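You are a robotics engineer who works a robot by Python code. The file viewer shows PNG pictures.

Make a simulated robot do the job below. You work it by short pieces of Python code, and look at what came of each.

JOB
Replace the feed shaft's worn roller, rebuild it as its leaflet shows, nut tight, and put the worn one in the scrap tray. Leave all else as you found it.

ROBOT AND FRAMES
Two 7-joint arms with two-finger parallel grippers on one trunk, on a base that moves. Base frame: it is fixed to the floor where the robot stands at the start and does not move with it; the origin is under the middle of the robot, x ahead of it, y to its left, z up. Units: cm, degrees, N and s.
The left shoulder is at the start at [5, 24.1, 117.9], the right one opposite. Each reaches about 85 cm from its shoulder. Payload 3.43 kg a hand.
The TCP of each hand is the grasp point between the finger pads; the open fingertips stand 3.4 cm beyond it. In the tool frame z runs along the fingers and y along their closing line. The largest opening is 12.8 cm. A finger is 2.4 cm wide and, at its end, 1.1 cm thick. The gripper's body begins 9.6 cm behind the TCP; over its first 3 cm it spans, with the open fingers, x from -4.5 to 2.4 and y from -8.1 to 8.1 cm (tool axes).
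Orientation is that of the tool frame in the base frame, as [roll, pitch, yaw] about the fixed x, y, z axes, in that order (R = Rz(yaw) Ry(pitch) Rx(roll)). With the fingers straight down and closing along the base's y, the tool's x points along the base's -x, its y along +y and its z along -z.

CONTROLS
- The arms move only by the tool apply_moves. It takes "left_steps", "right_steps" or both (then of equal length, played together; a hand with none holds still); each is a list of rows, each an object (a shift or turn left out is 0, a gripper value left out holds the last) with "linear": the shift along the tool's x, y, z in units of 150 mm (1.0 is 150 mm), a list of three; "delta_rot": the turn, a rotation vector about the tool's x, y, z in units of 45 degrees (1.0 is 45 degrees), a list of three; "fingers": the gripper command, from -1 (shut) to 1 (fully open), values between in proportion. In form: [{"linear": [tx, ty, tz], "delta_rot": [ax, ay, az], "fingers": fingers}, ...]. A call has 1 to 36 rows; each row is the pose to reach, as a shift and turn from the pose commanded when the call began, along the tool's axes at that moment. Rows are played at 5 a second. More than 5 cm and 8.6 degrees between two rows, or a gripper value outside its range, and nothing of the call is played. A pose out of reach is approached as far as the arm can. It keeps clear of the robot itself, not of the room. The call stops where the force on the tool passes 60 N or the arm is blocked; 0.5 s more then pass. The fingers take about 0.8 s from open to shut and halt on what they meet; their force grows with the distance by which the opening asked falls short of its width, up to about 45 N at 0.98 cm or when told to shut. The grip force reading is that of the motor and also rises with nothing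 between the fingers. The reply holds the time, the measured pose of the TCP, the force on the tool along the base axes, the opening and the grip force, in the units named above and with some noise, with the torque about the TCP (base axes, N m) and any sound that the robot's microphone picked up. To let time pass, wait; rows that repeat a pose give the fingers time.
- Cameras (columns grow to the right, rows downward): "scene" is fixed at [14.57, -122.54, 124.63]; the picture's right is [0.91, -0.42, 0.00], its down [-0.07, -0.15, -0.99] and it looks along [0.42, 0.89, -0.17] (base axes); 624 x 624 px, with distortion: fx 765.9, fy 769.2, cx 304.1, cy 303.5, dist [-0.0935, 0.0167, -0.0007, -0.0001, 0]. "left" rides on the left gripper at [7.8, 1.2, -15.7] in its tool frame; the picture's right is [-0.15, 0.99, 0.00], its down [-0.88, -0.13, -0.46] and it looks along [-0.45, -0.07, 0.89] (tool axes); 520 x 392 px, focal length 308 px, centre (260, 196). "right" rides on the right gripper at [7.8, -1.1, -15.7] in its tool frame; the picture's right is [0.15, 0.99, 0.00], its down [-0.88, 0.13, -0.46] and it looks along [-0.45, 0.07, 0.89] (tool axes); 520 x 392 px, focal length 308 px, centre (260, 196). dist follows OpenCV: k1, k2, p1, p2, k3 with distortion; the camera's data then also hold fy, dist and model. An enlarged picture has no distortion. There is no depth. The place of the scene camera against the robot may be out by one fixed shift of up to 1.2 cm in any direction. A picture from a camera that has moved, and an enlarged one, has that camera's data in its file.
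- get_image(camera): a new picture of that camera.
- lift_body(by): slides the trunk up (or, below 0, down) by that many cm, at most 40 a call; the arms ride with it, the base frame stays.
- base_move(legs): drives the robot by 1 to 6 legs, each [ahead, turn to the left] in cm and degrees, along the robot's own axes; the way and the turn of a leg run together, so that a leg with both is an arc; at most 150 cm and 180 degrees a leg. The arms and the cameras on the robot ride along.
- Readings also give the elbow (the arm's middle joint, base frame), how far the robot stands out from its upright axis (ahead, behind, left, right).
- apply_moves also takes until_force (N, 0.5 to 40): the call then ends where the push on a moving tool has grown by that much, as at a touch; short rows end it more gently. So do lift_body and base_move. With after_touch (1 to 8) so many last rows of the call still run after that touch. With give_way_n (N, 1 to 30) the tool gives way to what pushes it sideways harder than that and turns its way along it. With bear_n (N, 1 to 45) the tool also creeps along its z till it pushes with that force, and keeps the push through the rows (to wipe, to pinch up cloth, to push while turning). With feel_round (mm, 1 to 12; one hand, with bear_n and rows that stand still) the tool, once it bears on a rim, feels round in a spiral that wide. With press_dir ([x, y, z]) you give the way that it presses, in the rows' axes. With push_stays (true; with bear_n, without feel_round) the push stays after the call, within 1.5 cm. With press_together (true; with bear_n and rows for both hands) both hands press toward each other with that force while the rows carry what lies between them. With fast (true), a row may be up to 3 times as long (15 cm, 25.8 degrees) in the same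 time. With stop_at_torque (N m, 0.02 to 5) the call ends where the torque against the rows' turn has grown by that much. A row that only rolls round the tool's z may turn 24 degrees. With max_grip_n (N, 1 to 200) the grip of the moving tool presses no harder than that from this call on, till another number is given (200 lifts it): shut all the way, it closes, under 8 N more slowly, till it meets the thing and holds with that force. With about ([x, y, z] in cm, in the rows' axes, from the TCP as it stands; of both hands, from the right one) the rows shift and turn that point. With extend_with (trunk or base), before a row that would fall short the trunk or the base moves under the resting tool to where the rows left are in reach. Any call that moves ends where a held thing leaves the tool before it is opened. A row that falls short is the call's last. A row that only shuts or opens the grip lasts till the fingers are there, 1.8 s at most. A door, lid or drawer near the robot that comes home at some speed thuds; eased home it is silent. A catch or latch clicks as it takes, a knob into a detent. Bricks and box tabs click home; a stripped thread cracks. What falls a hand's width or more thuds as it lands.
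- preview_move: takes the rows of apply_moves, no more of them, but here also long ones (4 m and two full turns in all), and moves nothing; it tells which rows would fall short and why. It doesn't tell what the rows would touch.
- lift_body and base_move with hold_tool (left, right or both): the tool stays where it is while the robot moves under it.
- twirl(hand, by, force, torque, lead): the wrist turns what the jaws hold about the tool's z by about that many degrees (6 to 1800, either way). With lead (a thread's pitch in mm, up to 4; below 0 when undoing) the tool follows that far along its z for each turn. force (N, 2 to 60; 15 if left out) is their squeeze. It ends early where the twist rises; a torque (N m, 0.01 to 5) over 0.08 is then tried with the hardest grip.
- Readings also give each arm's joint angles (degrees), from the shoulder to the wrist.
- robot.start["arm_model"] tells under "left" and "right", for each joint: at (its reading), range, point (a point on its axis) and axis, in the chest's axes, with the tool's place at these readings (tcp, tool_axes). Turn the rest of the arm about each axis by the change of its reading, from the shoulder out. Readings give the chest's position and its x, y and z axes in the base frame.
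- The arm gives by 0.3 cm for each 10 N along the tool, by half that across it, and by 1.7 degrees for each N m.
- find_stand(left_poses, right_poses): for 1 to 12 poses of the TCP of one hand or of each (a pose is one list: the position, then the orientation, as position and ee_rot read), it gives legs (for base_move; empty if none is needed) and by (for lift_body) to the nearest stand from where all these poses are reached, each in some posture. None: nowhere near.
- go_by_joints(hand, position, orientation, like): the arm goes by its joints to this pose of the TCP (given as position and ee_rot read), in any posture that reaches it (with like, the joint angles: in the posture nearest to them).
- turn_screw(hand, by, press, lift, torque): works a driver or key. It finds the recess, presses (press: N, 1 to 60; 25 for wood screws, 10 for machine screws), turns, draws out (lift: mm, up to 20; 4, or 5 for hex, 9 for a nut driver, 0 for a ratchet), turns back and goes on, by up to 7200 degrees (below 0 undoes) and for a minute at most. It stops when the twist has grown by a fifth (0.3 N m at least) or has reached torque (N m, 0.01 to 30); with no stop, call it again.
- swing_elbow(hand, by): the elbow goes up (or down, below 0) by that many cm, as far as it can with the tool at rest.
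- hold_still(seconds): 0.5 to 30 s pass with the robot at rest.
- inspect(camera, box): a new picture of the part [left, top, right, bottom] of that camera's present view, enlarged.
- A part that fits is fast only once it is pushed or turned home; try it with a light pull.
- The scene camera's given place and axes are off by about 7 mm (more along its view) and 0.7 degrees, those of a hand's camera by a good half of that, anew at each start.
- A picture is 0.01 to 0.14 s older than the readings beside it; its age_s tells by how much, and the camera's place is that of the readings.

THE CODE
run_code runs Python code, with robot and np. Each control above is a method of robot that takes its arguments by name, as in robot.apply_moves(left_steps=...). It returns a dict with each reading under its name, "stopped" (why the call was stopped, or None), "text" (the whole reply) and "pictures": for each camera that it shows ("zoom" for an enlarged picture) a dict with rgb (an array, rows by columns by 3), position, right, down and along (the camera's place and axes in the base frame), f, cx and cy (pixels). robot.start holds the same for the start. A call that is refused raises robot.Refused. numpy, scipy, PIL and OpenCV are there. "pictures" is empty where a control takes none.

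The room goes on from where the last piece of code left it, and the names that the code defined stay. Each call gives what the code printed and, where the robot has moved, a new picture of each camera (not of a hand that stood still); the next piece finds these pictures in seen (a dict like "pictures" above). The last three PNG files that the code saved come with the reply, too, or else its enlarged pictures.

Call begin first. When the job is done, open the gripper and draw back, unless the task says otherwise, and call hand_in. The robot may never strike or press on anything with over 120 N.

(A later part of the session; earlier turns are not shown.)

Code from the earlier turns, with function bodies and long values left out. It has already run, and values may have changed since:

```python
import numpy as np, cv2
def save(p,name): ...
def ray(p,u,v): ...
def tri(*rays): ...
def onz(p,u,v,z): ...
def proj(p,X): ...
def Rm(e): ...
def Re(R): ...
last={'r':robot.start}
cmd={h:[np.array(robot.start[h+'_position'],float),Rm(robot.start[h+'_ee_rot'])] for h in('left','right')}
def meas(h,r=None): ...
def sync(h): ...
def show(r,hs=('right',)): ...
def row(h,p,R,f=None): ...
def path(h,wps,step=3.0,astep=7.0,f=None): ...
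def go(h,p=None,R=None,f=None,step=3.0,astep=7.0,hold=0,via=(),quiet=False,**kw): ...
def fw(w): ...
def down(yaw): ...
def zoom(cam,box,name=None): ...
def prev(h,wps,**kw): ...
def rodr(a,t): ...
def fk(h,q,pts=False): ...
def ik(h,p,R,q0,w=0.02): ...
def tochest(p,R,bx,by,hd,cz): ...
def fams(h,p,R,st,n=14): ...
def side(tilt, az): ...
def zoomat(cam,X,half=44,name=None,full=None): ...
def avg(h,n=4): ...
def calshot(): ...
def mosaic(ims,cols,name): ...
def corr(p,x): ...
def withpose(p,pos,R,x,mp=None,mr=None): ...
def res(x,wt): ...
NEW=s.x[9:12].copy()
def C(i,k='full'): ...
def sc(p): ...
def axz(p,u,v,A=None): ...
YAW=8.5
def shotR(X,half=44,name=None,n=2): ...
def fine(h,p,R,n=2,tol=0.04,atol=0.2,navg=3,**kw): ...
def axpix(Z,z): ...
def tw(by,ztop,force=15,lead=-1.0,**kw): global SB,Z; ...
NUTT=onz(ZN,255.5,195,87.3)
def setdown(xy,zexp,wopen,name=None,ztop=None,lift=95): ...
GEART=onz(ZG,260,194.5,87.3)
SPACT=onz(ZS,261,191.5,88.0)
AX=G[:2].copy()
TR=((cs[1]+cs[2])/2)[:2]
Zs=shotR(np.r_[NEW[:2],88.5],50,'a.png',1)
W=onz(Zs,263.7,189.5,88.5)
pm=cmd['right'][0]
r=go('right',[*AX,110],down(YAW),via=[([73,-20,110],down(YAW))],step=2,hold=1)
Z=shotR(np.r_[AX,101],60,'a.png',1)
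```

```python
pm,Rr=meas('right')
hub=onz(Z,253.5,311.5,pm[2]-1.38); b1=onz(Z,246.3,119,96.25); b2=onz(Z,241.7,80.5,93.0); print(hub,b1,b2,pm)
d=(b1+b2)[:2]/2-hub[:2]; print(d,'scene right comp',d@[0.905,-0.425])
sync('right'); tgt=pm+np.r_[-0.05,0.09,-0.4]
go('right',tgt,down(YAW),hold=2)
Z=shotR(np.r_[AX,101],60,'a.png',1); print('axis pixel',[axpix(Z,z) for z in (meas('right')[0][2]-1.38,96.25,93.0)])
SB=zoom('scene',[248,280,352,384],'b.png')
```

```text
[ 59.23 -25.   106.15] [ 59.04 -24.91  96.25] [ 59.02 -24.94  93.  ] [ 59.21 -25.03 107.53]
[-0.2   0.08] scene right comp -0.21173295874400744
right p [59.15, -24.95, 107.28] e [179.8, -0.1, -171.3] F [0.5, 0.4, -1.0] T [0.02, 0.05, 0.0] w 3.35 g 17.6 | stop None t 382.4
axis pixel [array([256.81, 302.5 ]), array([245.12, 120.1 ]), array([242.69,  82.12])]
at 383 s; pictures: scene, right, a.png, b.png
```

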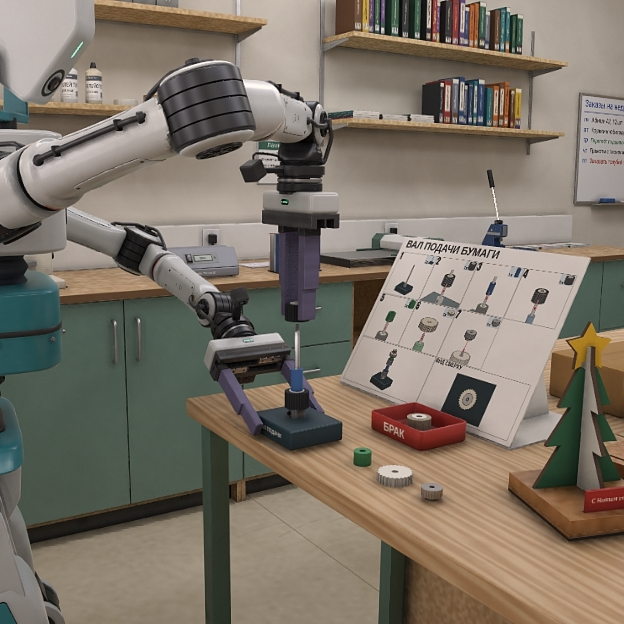

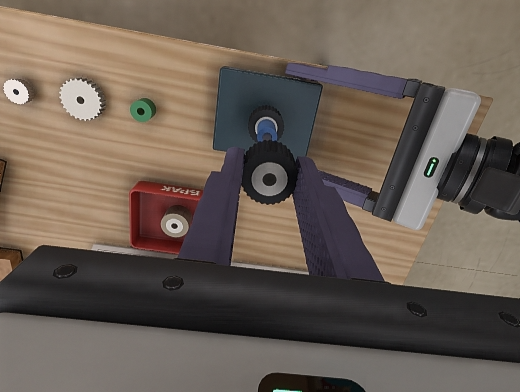

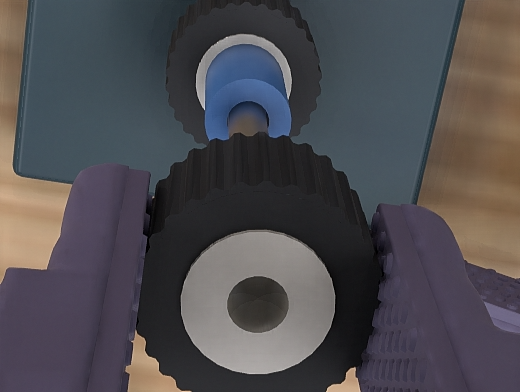

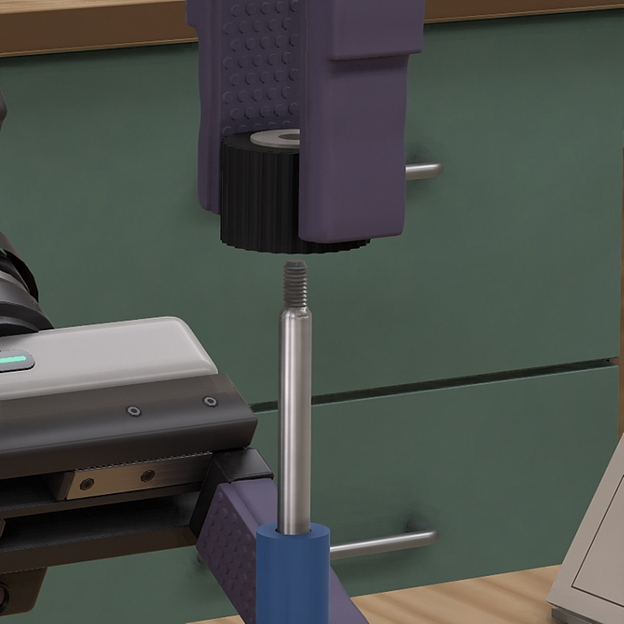

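```python
p0=cmd['right'][0].copy()+[0,0.03,0]
r=go('right',[p0[0],p0[1],104.0],None,step=0.15,until_force=5,hold=2)
Z=shotR(np.r_[AX,101.5],60,'a.png',1)
SB=zoom('scene',[248,280,352,384],'b.png')
```

```text
right p [59.18, -24.95, 104.03] e [179.8, -0.2, -171.3] F [0.6, 0.3, 0.5] T [0.0, 0.0, 0.01] w 3.35 g 17.6 | stop None t 387.7
at 388 s; pictures: scene, right, a.png, b.png
```

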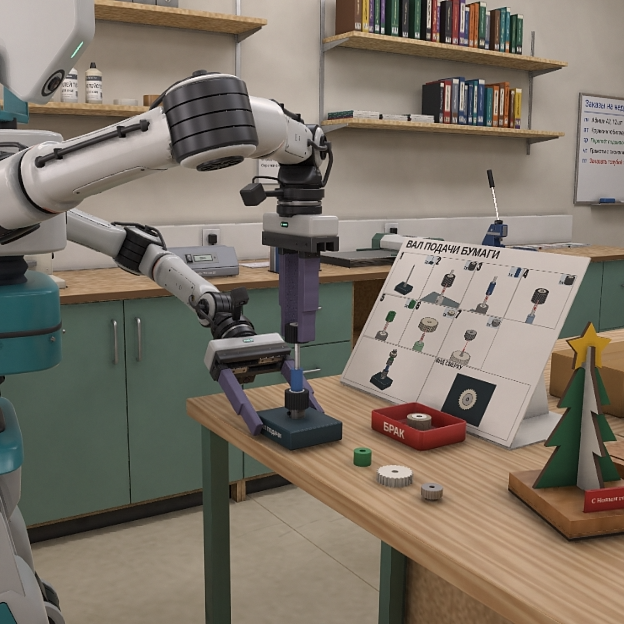

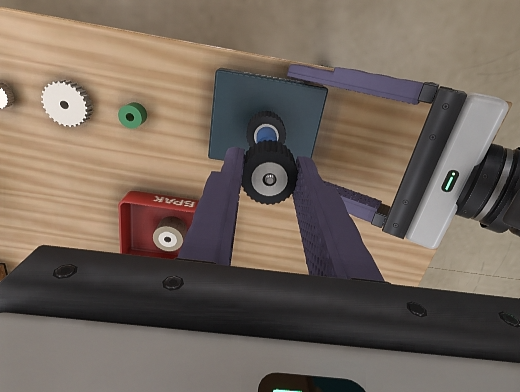

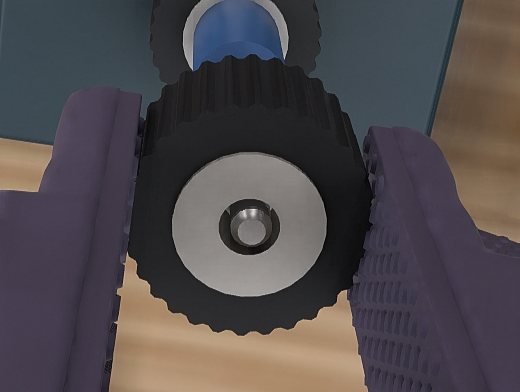

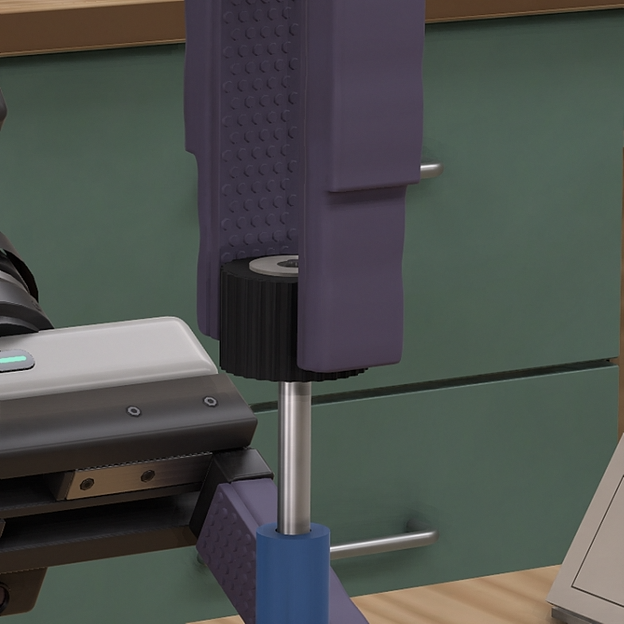

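```python
p0=cmd['right'][0].copy()
r=go('right',[p0[0],p0[1],99.5],None,step=0.15,until_force=4)
r=robot.hold_still(seconds=0.5); last['r']=r; show(r); sync('right')
assert r['right_position'][2]<100.6
go('right',f=fw(5.2),hold=5); sync('right'); pm=cmd['right'][0]
go('right',[pm[0],pm[1],108.5],down(YAW),step=1.2,hold=1)
SB=zoom('scene',[248,280,352,384],'b.png')
Zs=shotR(np.r_[AX,100.5],50,'a.png',1); print(proj(Zs,np.r_[AX,98.75]),proj(Zs,np.r_[AX,102.95]))
```

```text
right p [59.11, -24.85, 100.11] e [179.8, -0.1, -171.3] F [-0.1, 0.4, 0.2] T [0.01, 0.02, 0.0] w 3.35 g 16.8 | stop stopped in row 30 (right hand): the force on the tool changed by as much as was asked; the commanded pose now lies on the row's line, as far along as the tool got t 394.6
right p [59.11, -24.85, 100.1] e [179.8, -0.2, -171.3] F [-0.5, -0.5, 0.7] T [0.02, 0.01, -0.02] w 3.35 g 17.6 | stop None t 395.1
right p [59.11, -24.85, 100.11] e [179.8, -0.2, -171.3] F [-0.6, -0.5, 0.1] T [0.03, -0.03, 0.01] w 5.16 g 0.1 | stop None t 396.9
right p [59.14, -24.89, 108.38] e [180.0, 0.3, -171.3] F [-0.2, -0.2, 0.3] T [-0.01, 0.0, -0.01] w 5.16 g 0.1 | stop None t 398.8
[259.27 163.6 ] [266.17 249.1 ]
at 399 s; pictures: scene, right, b.png, a.png
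```

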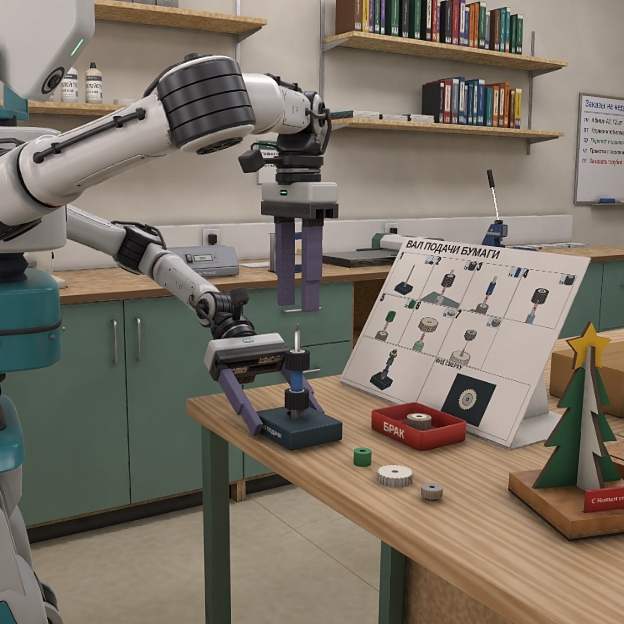

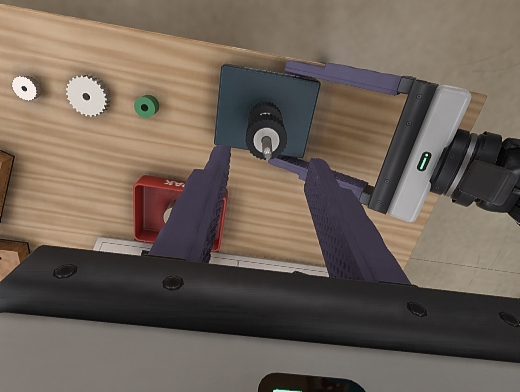

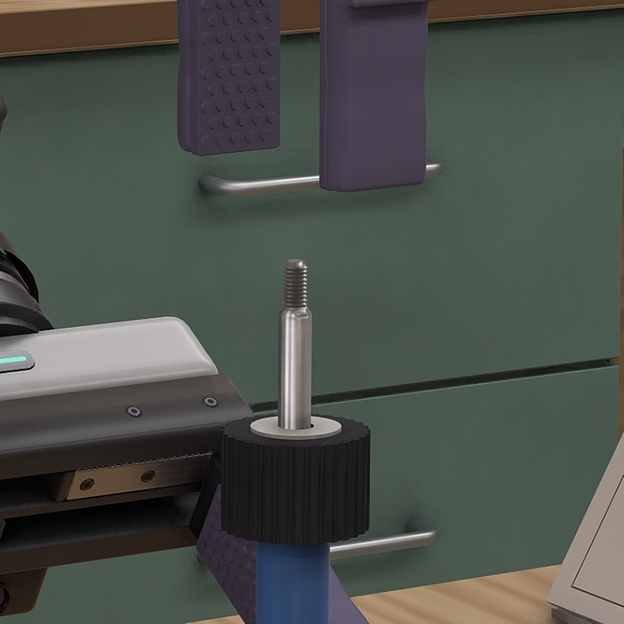

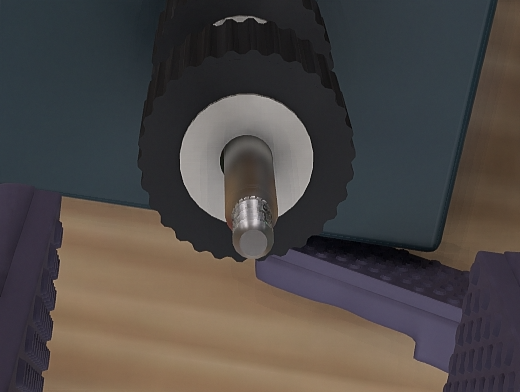

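```python
print(onz(Zs,253,243,102.95)); AX=np.array([59.12,-24.88])
go('right',[*SPACT[:2],94],down(YAW),via=[([*SPACT[:2],108.5],down(YAW))],f=fw(4.0),step=2,quiet=True)
go('right',[*SPACT[:2],89.8],down(YAW),step=0.7,hold=2,until_force=5)
Z=shotR(SPACT,50,'a.png',1); print('axis pixel',axpix(Z,88.0))
```

```text
[ 59.09 -24.93 102.95]
right p [62.93, -38.51, 89.62] e [179.9, 0.2, -171.6] F [-0.5, 0.5, 0.1] T [-0.01, -0.04, -0.02] w 4.03 g 0.0 | stop None t 405.1
axis pixel [250.45 212.32]
at 406 s; pictures: scene, right, a.png
```

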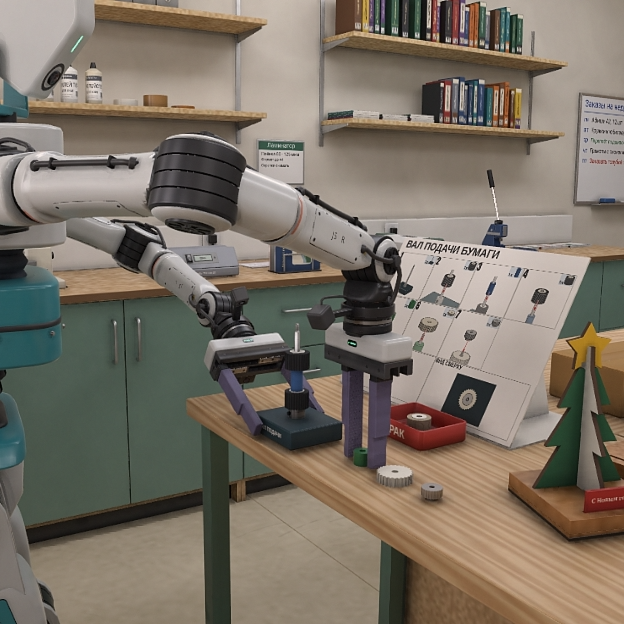

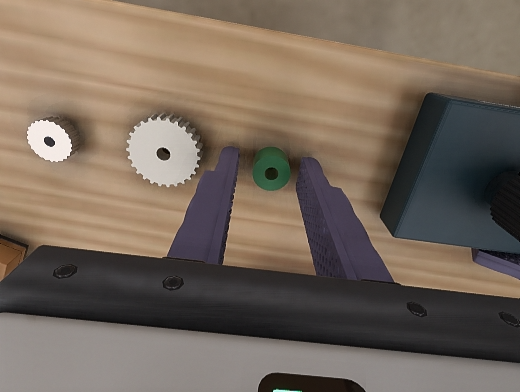

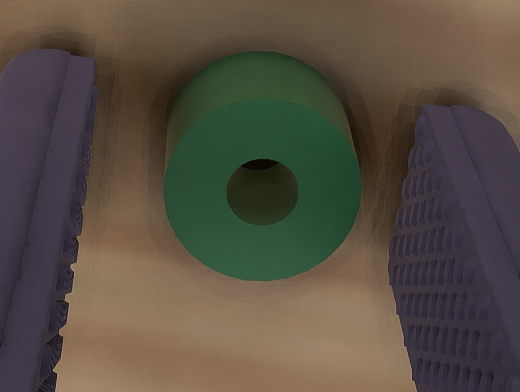

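```python
W=onz(Z,262.5,192,87.95); print(W); sync('right')
go('right',[*W[:2],89.75],down(YAW),hold=2)
go('right',f=-1,hold=6,max_grip_n=20)
pm=meas('right')[0]; DS=pm[2]-87.95; print('top below tcp',DS); sync('right')
go('right',pm+[0,0,3],None,step=0.7,quiet=True)
r=go('right',[*AX,109.5],down(YAW),via=[([*pm[:2],109.5],down(YAW))],step=2,hold=1)
go('right',[*AX,107.2],down(YAW),step=0.5,hold=2)
Z=shotR(np.r_[AX,101.5],56,'a.png',1); print('axis pixel',[axpix(Z,z) for z in (meas('right')[0][2]-DS,98.75)])
SB=zoom('scene',[248,280,352,384],'b.png')
```

```text
[ 62.66 -38.43  87.95]
right p [62.56, -38.5, 89.81] e [-179.8, 0.0, -171.5] F [0.1, 0.3, -0.3] T [0.03, 0.0, 0.01] w 4.03 g 0.1 | stop None t 406.3
right p [62.57, -38.51, 89.81] e [-179.8, 0.0, -171.5] F [-0.1, -0.3, -0.4] T [-0.01, 0.01, 0.01] w 2.31 g 17.4 | stop None t 408.9
top below tcp 1.8599999999999994
right p [59.05, -24.93, 109.57] e [179.7, -0.1, -171.7] F [-0.5, 0.5, -0.3] T [0.02, 0.0, -0.04] w 2.31 g 17.3 | stop None t 414.4
right p [59.04, -24.78, 107.36] e [179.7, -0.1, -171.7] F [-0.6, -1.0, 1.5] T [-0.02, 0.01, 0.02] w 2.31 g 17.7 | stop None t 415.8
axis pixel [array([274.22, 289.87]), array([264.87, 143.93])]
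at 416 s; pictures: scene, right, a.png, b.png
```

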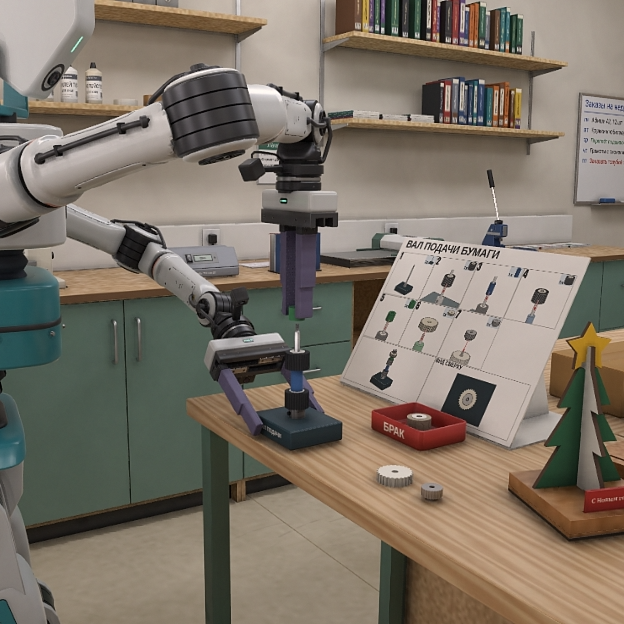

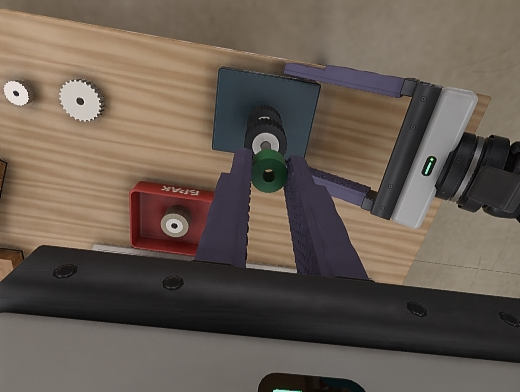

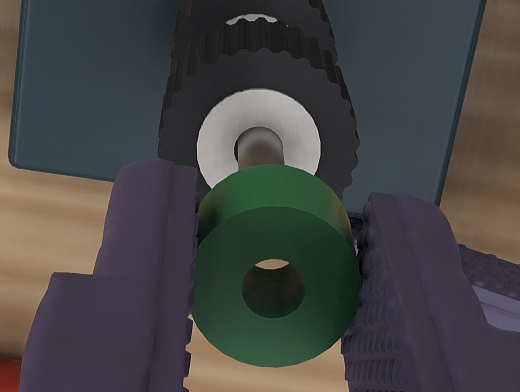

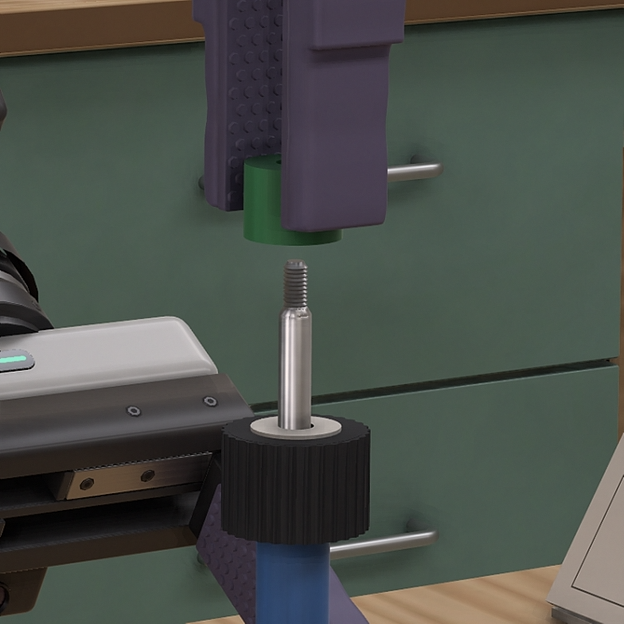

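```python
pm,Rr=meas('right')
hub=onz(Z,273.7,289,pm[2]-DS); b1=onz(Z,261,149,98.75); d=b1[:2]-hub[:2]; print(d,d@[0.905,-0.425])
sync('right')
go('right',pm+[0.04,-0.05,-0.35],None,hold=2)
SB=zoom('scene',[248,280,352,384],'a.png')
p0=cmd['right'][0].copy()
r=go('right',[p0[0],p0[1],102.0],None,step=0.15,until_force=4)
r=robot.hold_still(seconds=0.5); last['r']=r; show(r); sync('right')
SB=zoom('scene',[248,280,352,384],'b.png')
```

```text
[ 0.1  -0.01] 0.09651461112362501
right p [59.04, -24.84, 106.94] e [179.8, -0.1, -171.7] F [-0.3, 0.9, -0.1] T [-0.02, 0.0, -0.01] w 2.31 g 17.4 | stop None t 417.0
right p [59.21, -24.94, 102.62] e [179.8, -0.1, -171.7] F [0.2, -0.6, 0.9] T [-0.01, 0.02, -0.01] w 2.31 g 17.2 | stop stopped in row 32 (right hand): the force on the tool changed by as much as was asked; the commanded pose now lies on the row's line, as far along as the tool got t 423.9
right p [59.21, -24.94, 102.62] e [179.8, -0.1, -171.7] F [0.5, -0.7, 0.1] T [0.02, 0.01, 0.01] w 2.31 g 17.1 | stop None t 424.4
at 424 s; pictures: scene, right, a.png, b.png
```

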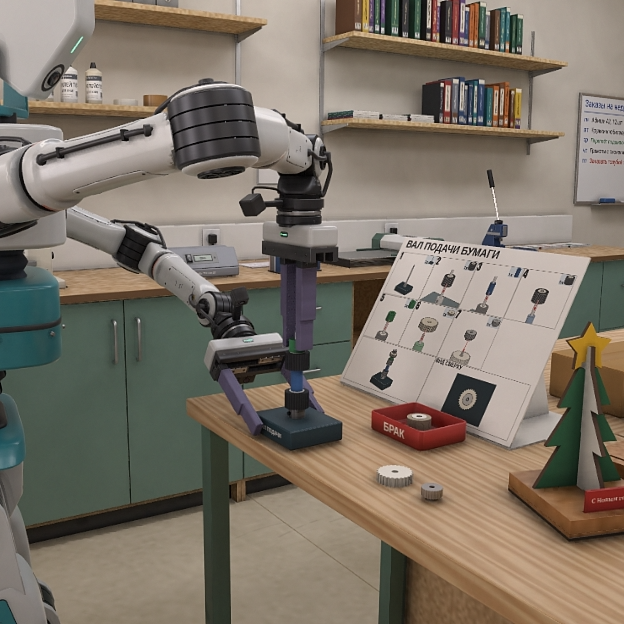

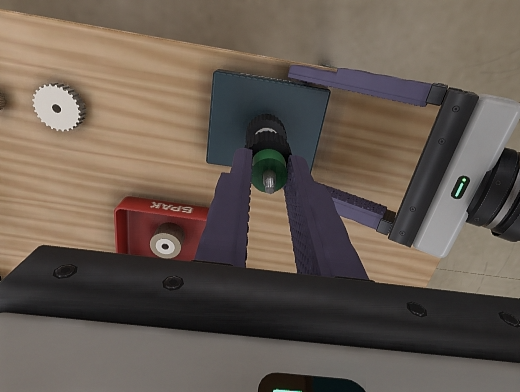

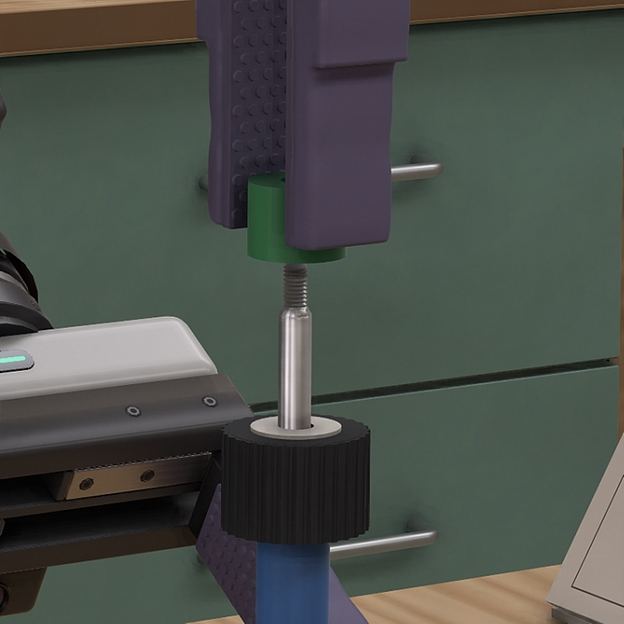

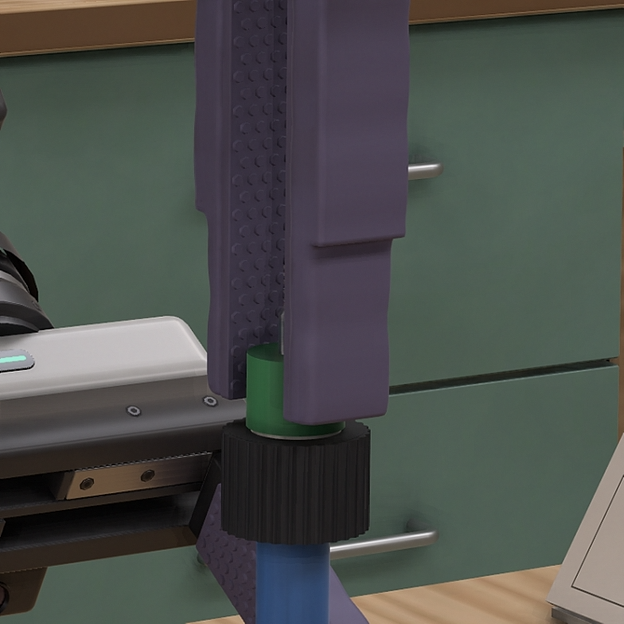

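```python
go('right',f=fw(4.2),hold=5); sync('right'); pm=cmd['right'][0]
go('right',[pm[0],pm[1],108.5],down(YAW),step=1.2,hold=1,quiet=True)
SB=zoom('scene',[248,280,352,384],'b.png')
go('right',[*GEART[:2],94],down(YAW),via=[([*GEART[:2],108.5],down(YAW))],f=fw(5.8),step=2,quiet=True)
go('right',[*GEART[:2],89.85],down(YAW),step=0.7,hold=2,until_force=5)
Z=shotR(GEART,56,'a.png',1); print('axis pixel',axpix(Z,87.25))
```

```text
right p [59.21, -24.94, 102.62] e [179.8, -0.1, -171.7] F [-0.5, 0.4, -0.1] T [0.0, 0.03, 0.0] w 4.21 g 0.1 | stop None t 425.9
right p [63.46, -45.17, 89.92] e [-179.9, 0.3, -171.2] F [-1.1, -0.1, 0.1] T [0.02, 0.01, 0.03] w 5.8 g 0.1 | stop None t 433.8
axis pixel [263.59 188.6 ]
at 434 s; pictures: scene, right, b.png, a.png
```

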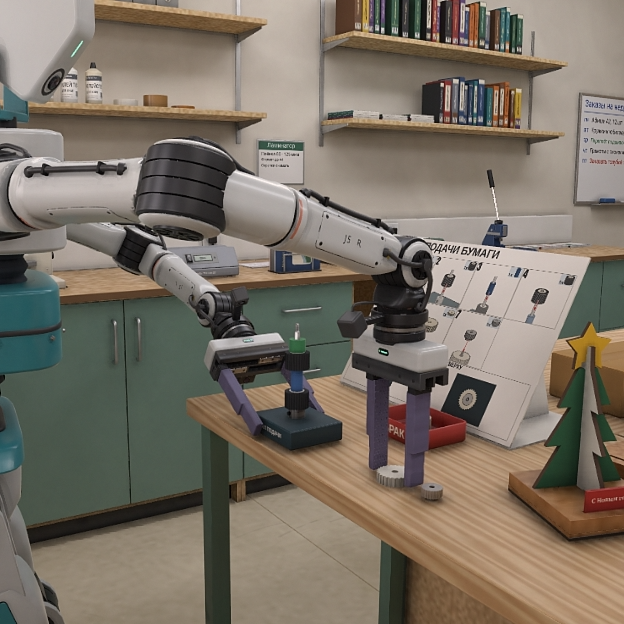

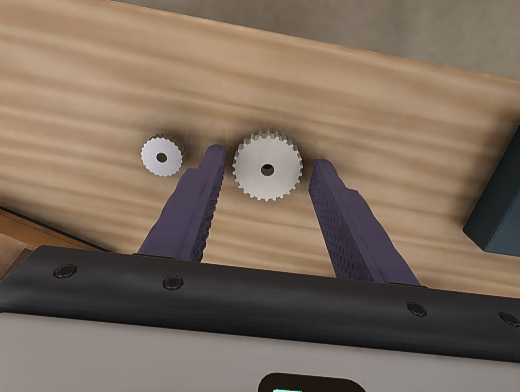

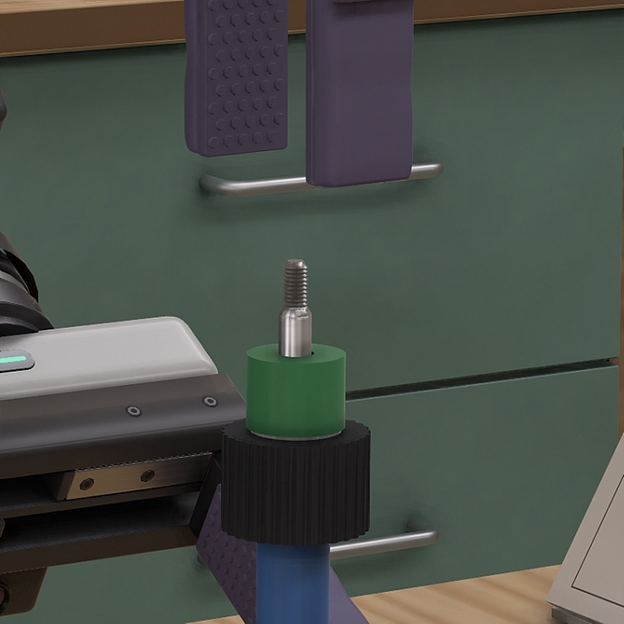

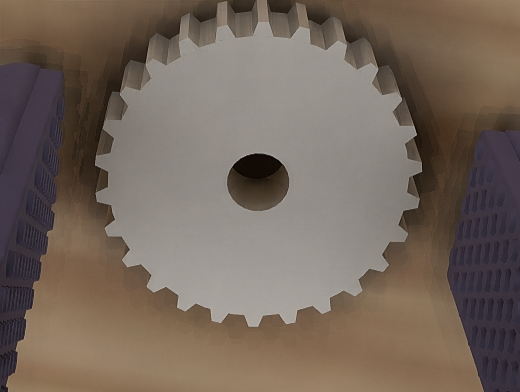

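```python
W=onz(Z,258,182,87.25); print(W); sync('right')
go('right',[*W[:2],89.7],down(YAW),hold=2)
go('right',f=-1,hold=6,max_grip_n=20)
pm=meas('right')[0]; DS=pm[2]-87.25; print('top below tcp',DS); sync('right')
go('right',pm+[0,0,3],None,step=0.7,quiet=True)
r=go('right',[*AX,109.5],down(YAW),via=[([*pm[:2],109.5],down(YAW))],step=2,hold=1)
go('right',[*AX,107.1],down(YAW),step=0.5,hold=2)
Z=shotR(np.r_[AX,101.5],70,'a.png',1); print('axis pixel',[axpix(Z,z) for z in (meas('right')[0][2]-DS,102.95,98.75)])
SB=zoom('scene',[248,280,352,384],'b.png')
```

```text
[ 63.4  -45.27  87.25]
right p [63.55, -45.29, 89.7] e [179.8, -0.1, -171.6] F [0.5, 0.3, 0.3] T [0.03, 0.03, 0.02] w 5.8 g 0.0 | stop None t 435.0
right p [63.55, -45.28, 89.69] e [179.8, -0.1, -171.6] F [0.1, 0.0, 0.1] T [-0.03, 0.0, -0.04] w 4.22 g 17.2 | stop None t 437.6
top below tcp 2.4399999999999977
right p [59.06, -24.84, 109.38] e [-179.8, -0.1, -171.6] F [0.1, 0.1, -0.2] T [0.01, 0.01, 0.02] w 4.22 g 16.8 | stop None t 443.5
right p [59.17, -24.82, 107.13] e [-179.8, 0.0, -171.6] F [0.0, 1.2, 0.1] T [-0.01, 0.0, -0.02] w 4.22 g 17.0 | stop None t 445.0
axis pixel [array([266.84, 258.02]), array([264.6 , 223.14]), array([260.4 , 157.54])]
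at 446 s; pictures: scene, right, a.png, b.png
```

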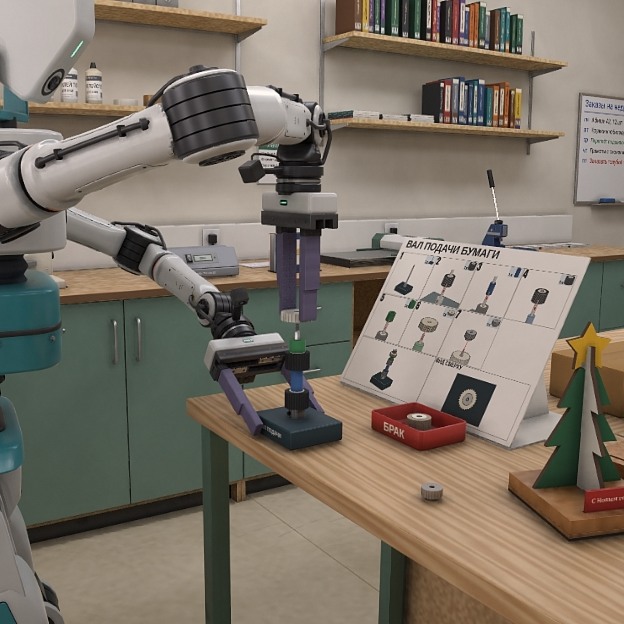

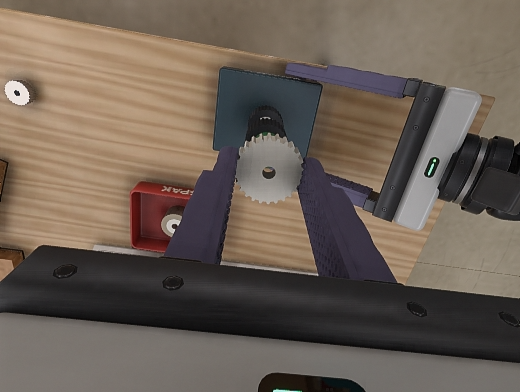

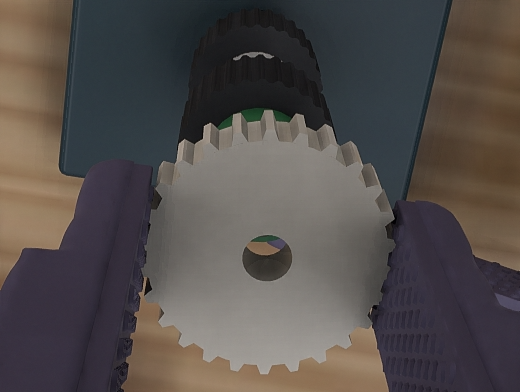

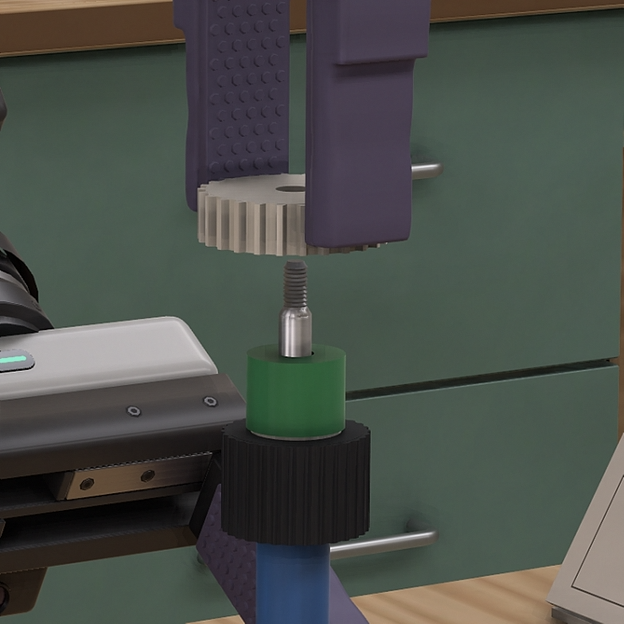

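```python
p0=cmd['right'][0].copy()+[0.04,-0.05,0]
r=go('right',[p0[0],p0[1],103.7],None,step=0.12,until_force=4,via=[(p0,None)])
r=robot.hold_still(seconds=0.5); last['r']=r; show(r); sync('right')
SB=zoom('scene',[248,280,352,384],'b.png'); Z=shotR(np.r_[AX,101.8],56,'a.png',1)
```

```text
right p [59.15, -24.81, 104.29] e [-179.8, 0.0, -171.6] F [0.1, -0.3, 0.0] T [-0.02, -0.01, 0.03] w 4.22 g 16.6 | stop stopped in row 28 (right hand): the force on the tool changed by as much as was asked; the commanded pose now lies on the row's line, as far along as the tool got t 451.6
right p [59.15, -24.81, 104.29] e [-179.8, -0.1, -171.6] F [-0.7, -0.8, 1.0] T [-0.02, -0.01, 0.0] w 4.22 g 17.2 | stop None t 452.1
at 453 s; pictures: scene, right, b.png, a.png
```

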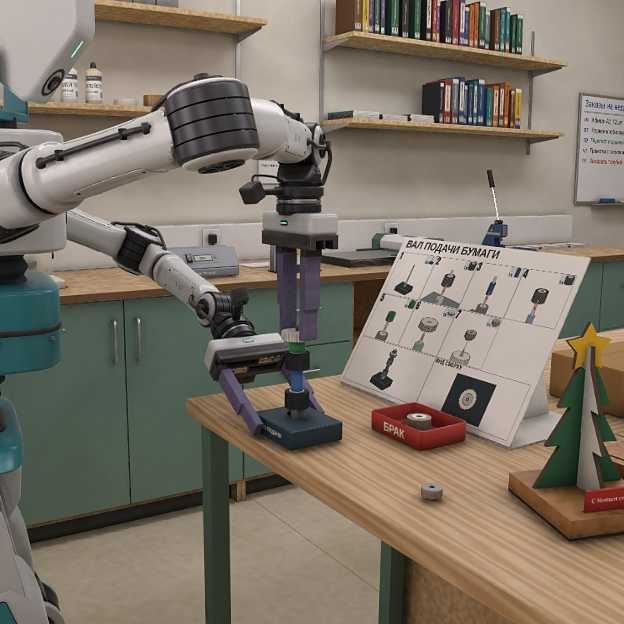

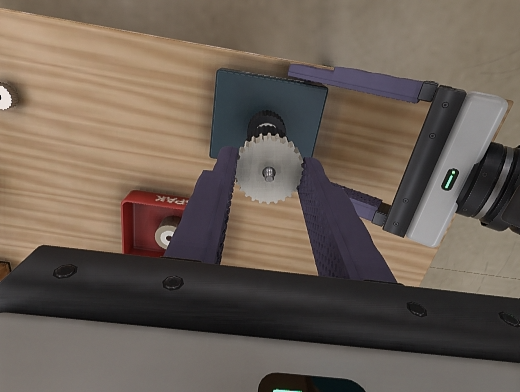

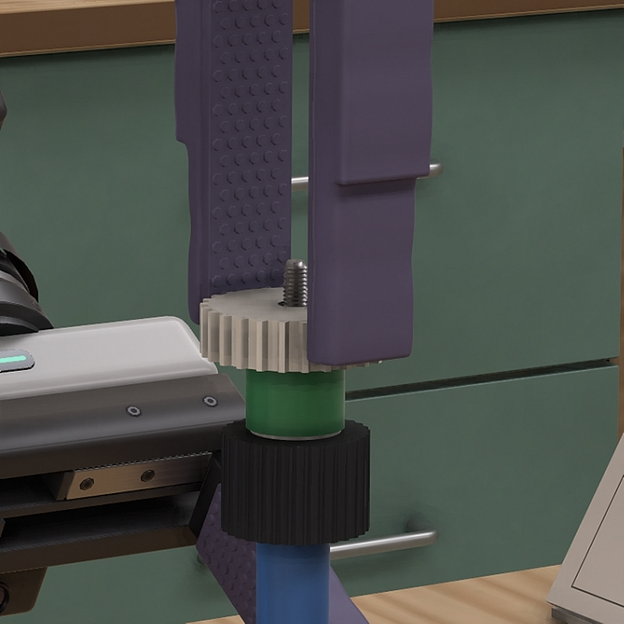

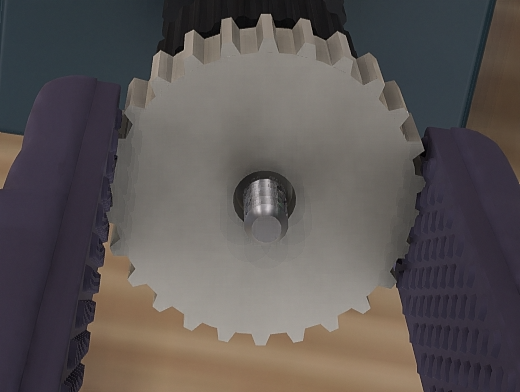

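```python
go('right',f=fw(6.0),hold=5); sync('right'); pm=cmd['right'][0]
go('right',[pm[0],pm[1],108.5],down(YAW),step=1.2,hold=1,quiet=True)
SB=zoom('scene',[248,280,352,384],'b.png')
go('right',[*NUTT[:2],94],down(YAW),via=[([*NUTT[:2],108.5],down(YAW))],f=fw(4.2),step=2,quiet=True)
go('right',[*NUTT[:2],89.9],down(YAW),step=0.7,hold=2,until_force=5)
Z=shotR(np.r_[NUTT[:2],87.65],50,'a.png',1); print('axis pixel',axpix(Z,87.65))
```

```text
right p [59.15, -24.8, 104.29] e [-179.8, 0.0, -171.6] F [-0.3, 0.2, 1.5] T [0.01, -0.02, 0.0] w 6.02 g 0.1 | stop None t 454.3
right p [64.6, -52.08, 89.9] e [179.8, -0.1, -171.4] F [0.5, -0.3, 0.3] T [0.03, -0.01, 0.0] w 4.23 g 0.0 | stop None t 462.6
axis pixel [249.29 199.93]
at 463 s; pictures: scene, right, b.png, a.png
```

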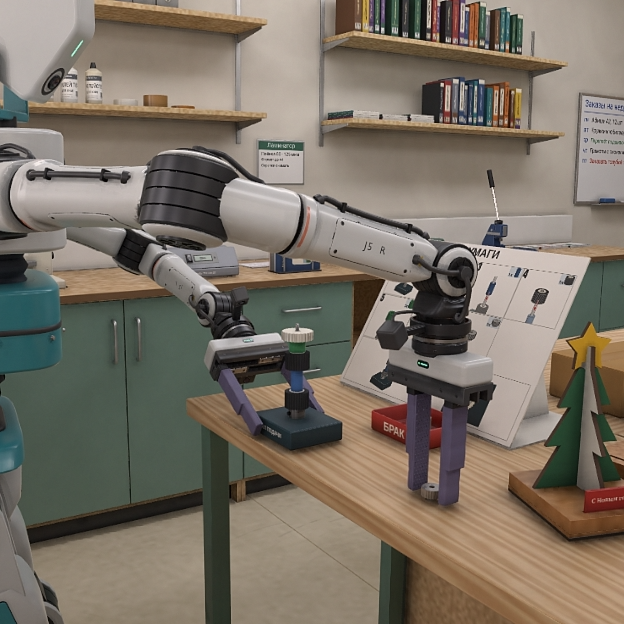

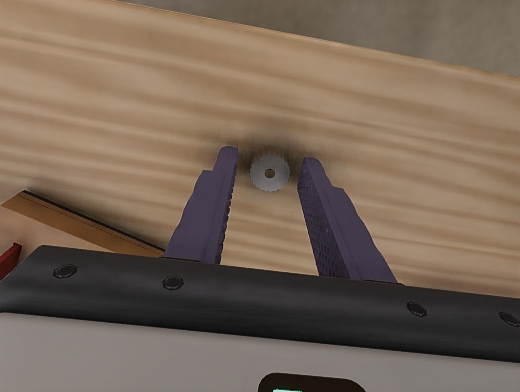

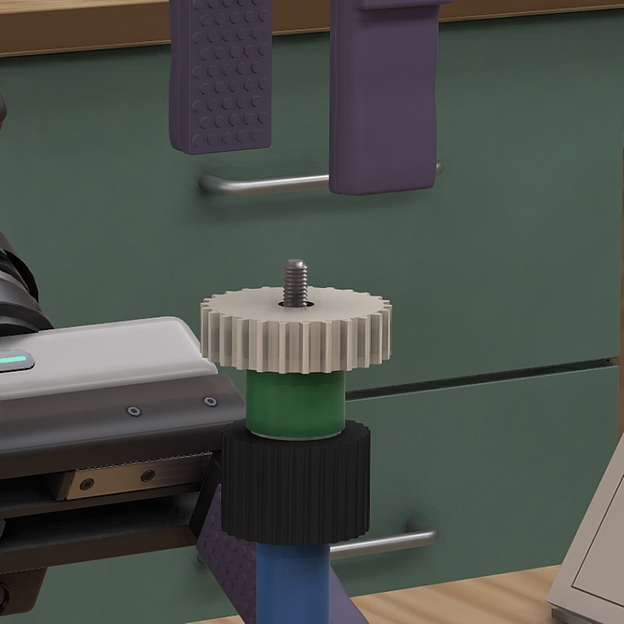

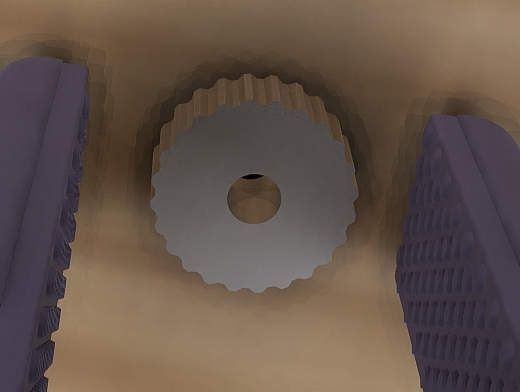

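```python
go('right',f=-1,hold=6,max_grip_n=20)
pm=meas('right')[0]; DS=pm[2]-87.65; print('top below tcp',DS); sync('right')
go('right',pm+[0,0,3],None,step=0.7,quiet=True)
AX=np.array([59.15,-24.86])
r=go('right',[*AX,109.5],down(YAW),via=[([*pm[:2],109.5],down(YAW))],step=2,hold=1); print(r['right_joint angles'])
go('right',[*AX,107.4],down(YAW),step=0.5,hold=2)
Z=shotR(np.r_[AX,103],50,'a.png',1); print('axis pixel',[axpix(Z,z) for z in (meas('right')[0][2]-DS,102.95,101.77)])
SB=zoom('scene',[248,280,352,384],'b.png')
```

```text
right p [64.61, -52.09, 89.93] e [179.8, -0.1, -171.4] F [-0.1, -0.9, -0.4] T [0.0, 0.0, 0.01] w 2.39 g 18.5 | stop None t 466.1
top below tcp 2.280000000000001
right p [58.96, -24.72, 109.24] e [-179.9, -0.1, -171.5] F [-0.3, -0.4, -0.2] T [-0.01, -0.02, 0.0] w 2.39 g 18.0 | stop None t 472.7
[114.8, 51.0, -101.1, 103.8, 106.9, -94.6, 43.4]
right p [59.02, -24.67, 107.17] e [-179.8, -0.1, -171.5] F [-0.4, -0.1, -0.8] T [-0.01, 0.02, 0.03] w 2.39 g 17.5 | stop None t 474.2
axis pixel [array([280.34, 243.88]), array([276.89, 189.99]), array([275.03, 160.96])]
at 475 s; pictures: scene, right, a.png, b.png
```

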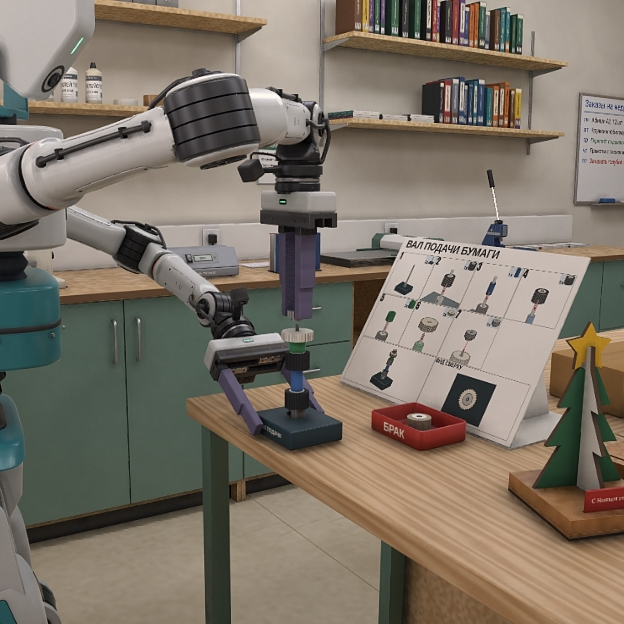

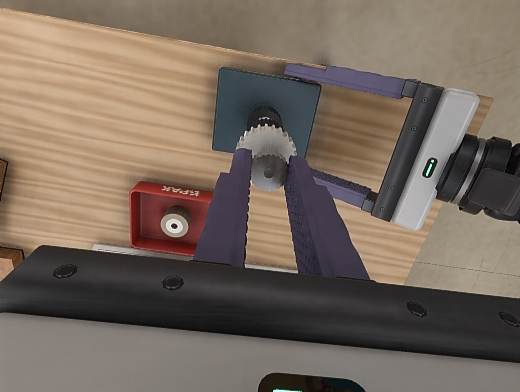

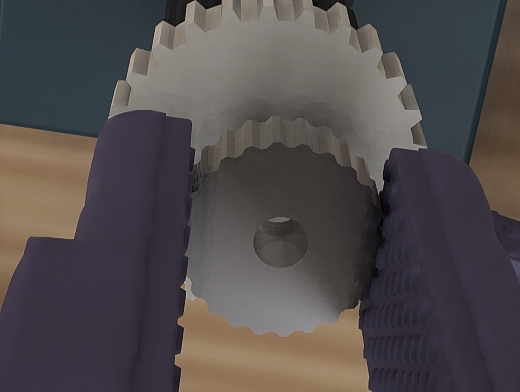

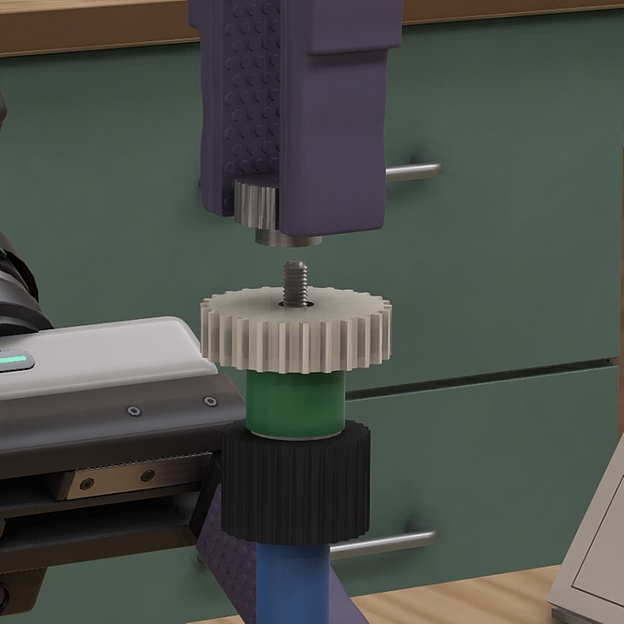

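```python
pm,Rr=meas('right'); sync('right')
go('right',pm+[0.13,-0.12,-0.15],down(YAW),hold=2)
Z=shotR(np.r_[AX,103],50,'a.png',1); print('axis pixel',[axpix(Z,z) for z in (meas('right')[0][2]-DS,102.95,101.77)])
SB=zoom('scene',[248,280,352,384],'b.png')
```

```text
right p [59.11, -24.81, 106.99] e [-179.8, -0.1, -171.5] F [0.5, 0.4, -1.0] T [0.01, -0.02, -0.03] w 2.39 g 18.1 | stop None t 475.4
axis pixel [array([269.87, 240.92]), array([266.71, 191.59]), array([264.84, 162.42])]
at 476 s; pictures: scene, a.png, b.png
```

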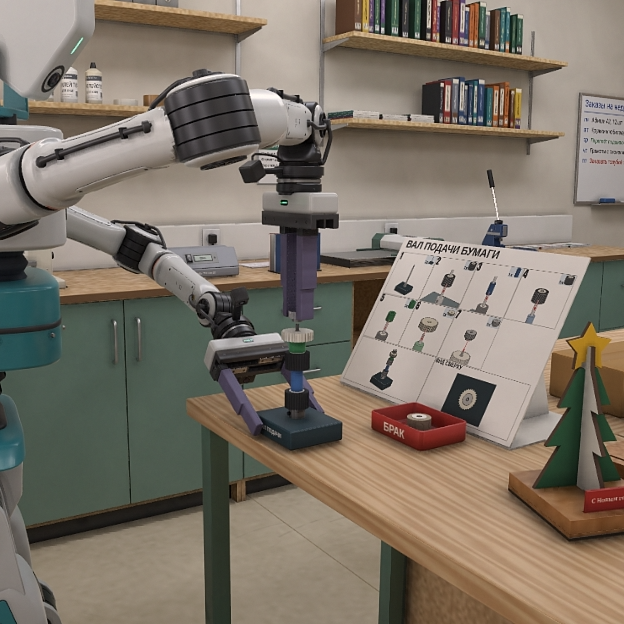

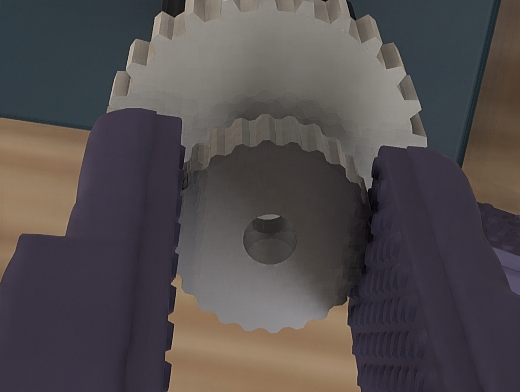

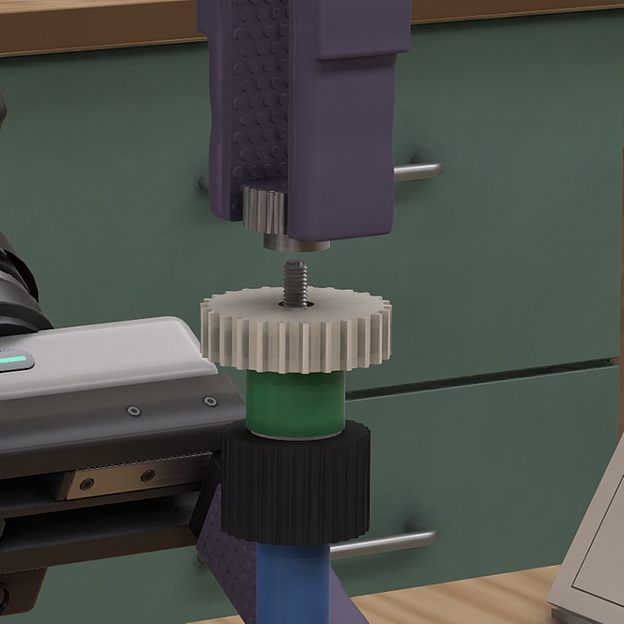

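```python
p0=cmd['right'][0].copy()+[-0.02,0.02,0]
r=go('right',[p0[0],p0[1],105.5],None,step=0.06,until_force=3.5)
r=robot.hold_still(seconds=1); last['r']=r; show(r); print(r['right_mean force']); sync('right')
SB=zoom('scene',[248,280,352,384],'b.png'); Z=shotR(np.r_[AX,103.8],50,'a.png',1)
```

```text
right p [59.24, -24.92, 106.24] e [-179.8, -0.1, -171.5] F [-0.1, -0.1, 0.8] T [0.0, 0.02, 0.0] w 2.39 g 17.5 | stop stopped in row 20 (right hand): the force on the tool changed by as much as was asked; the commanded pose now lies on the row's line, as far along as the tool got t 480.4
right p [59.24, -24.92, 106.24] e [-179.8, -0.1, -171.5] F [-0.3, 0.5, -0.2] T [0.0, 0.01, -0.02] w 2.39 g 17.7 | stop None t 481.4
[0.19, -0.15, -0.05]
at 482 s; pictures: scene, right, b.png, a.png
```

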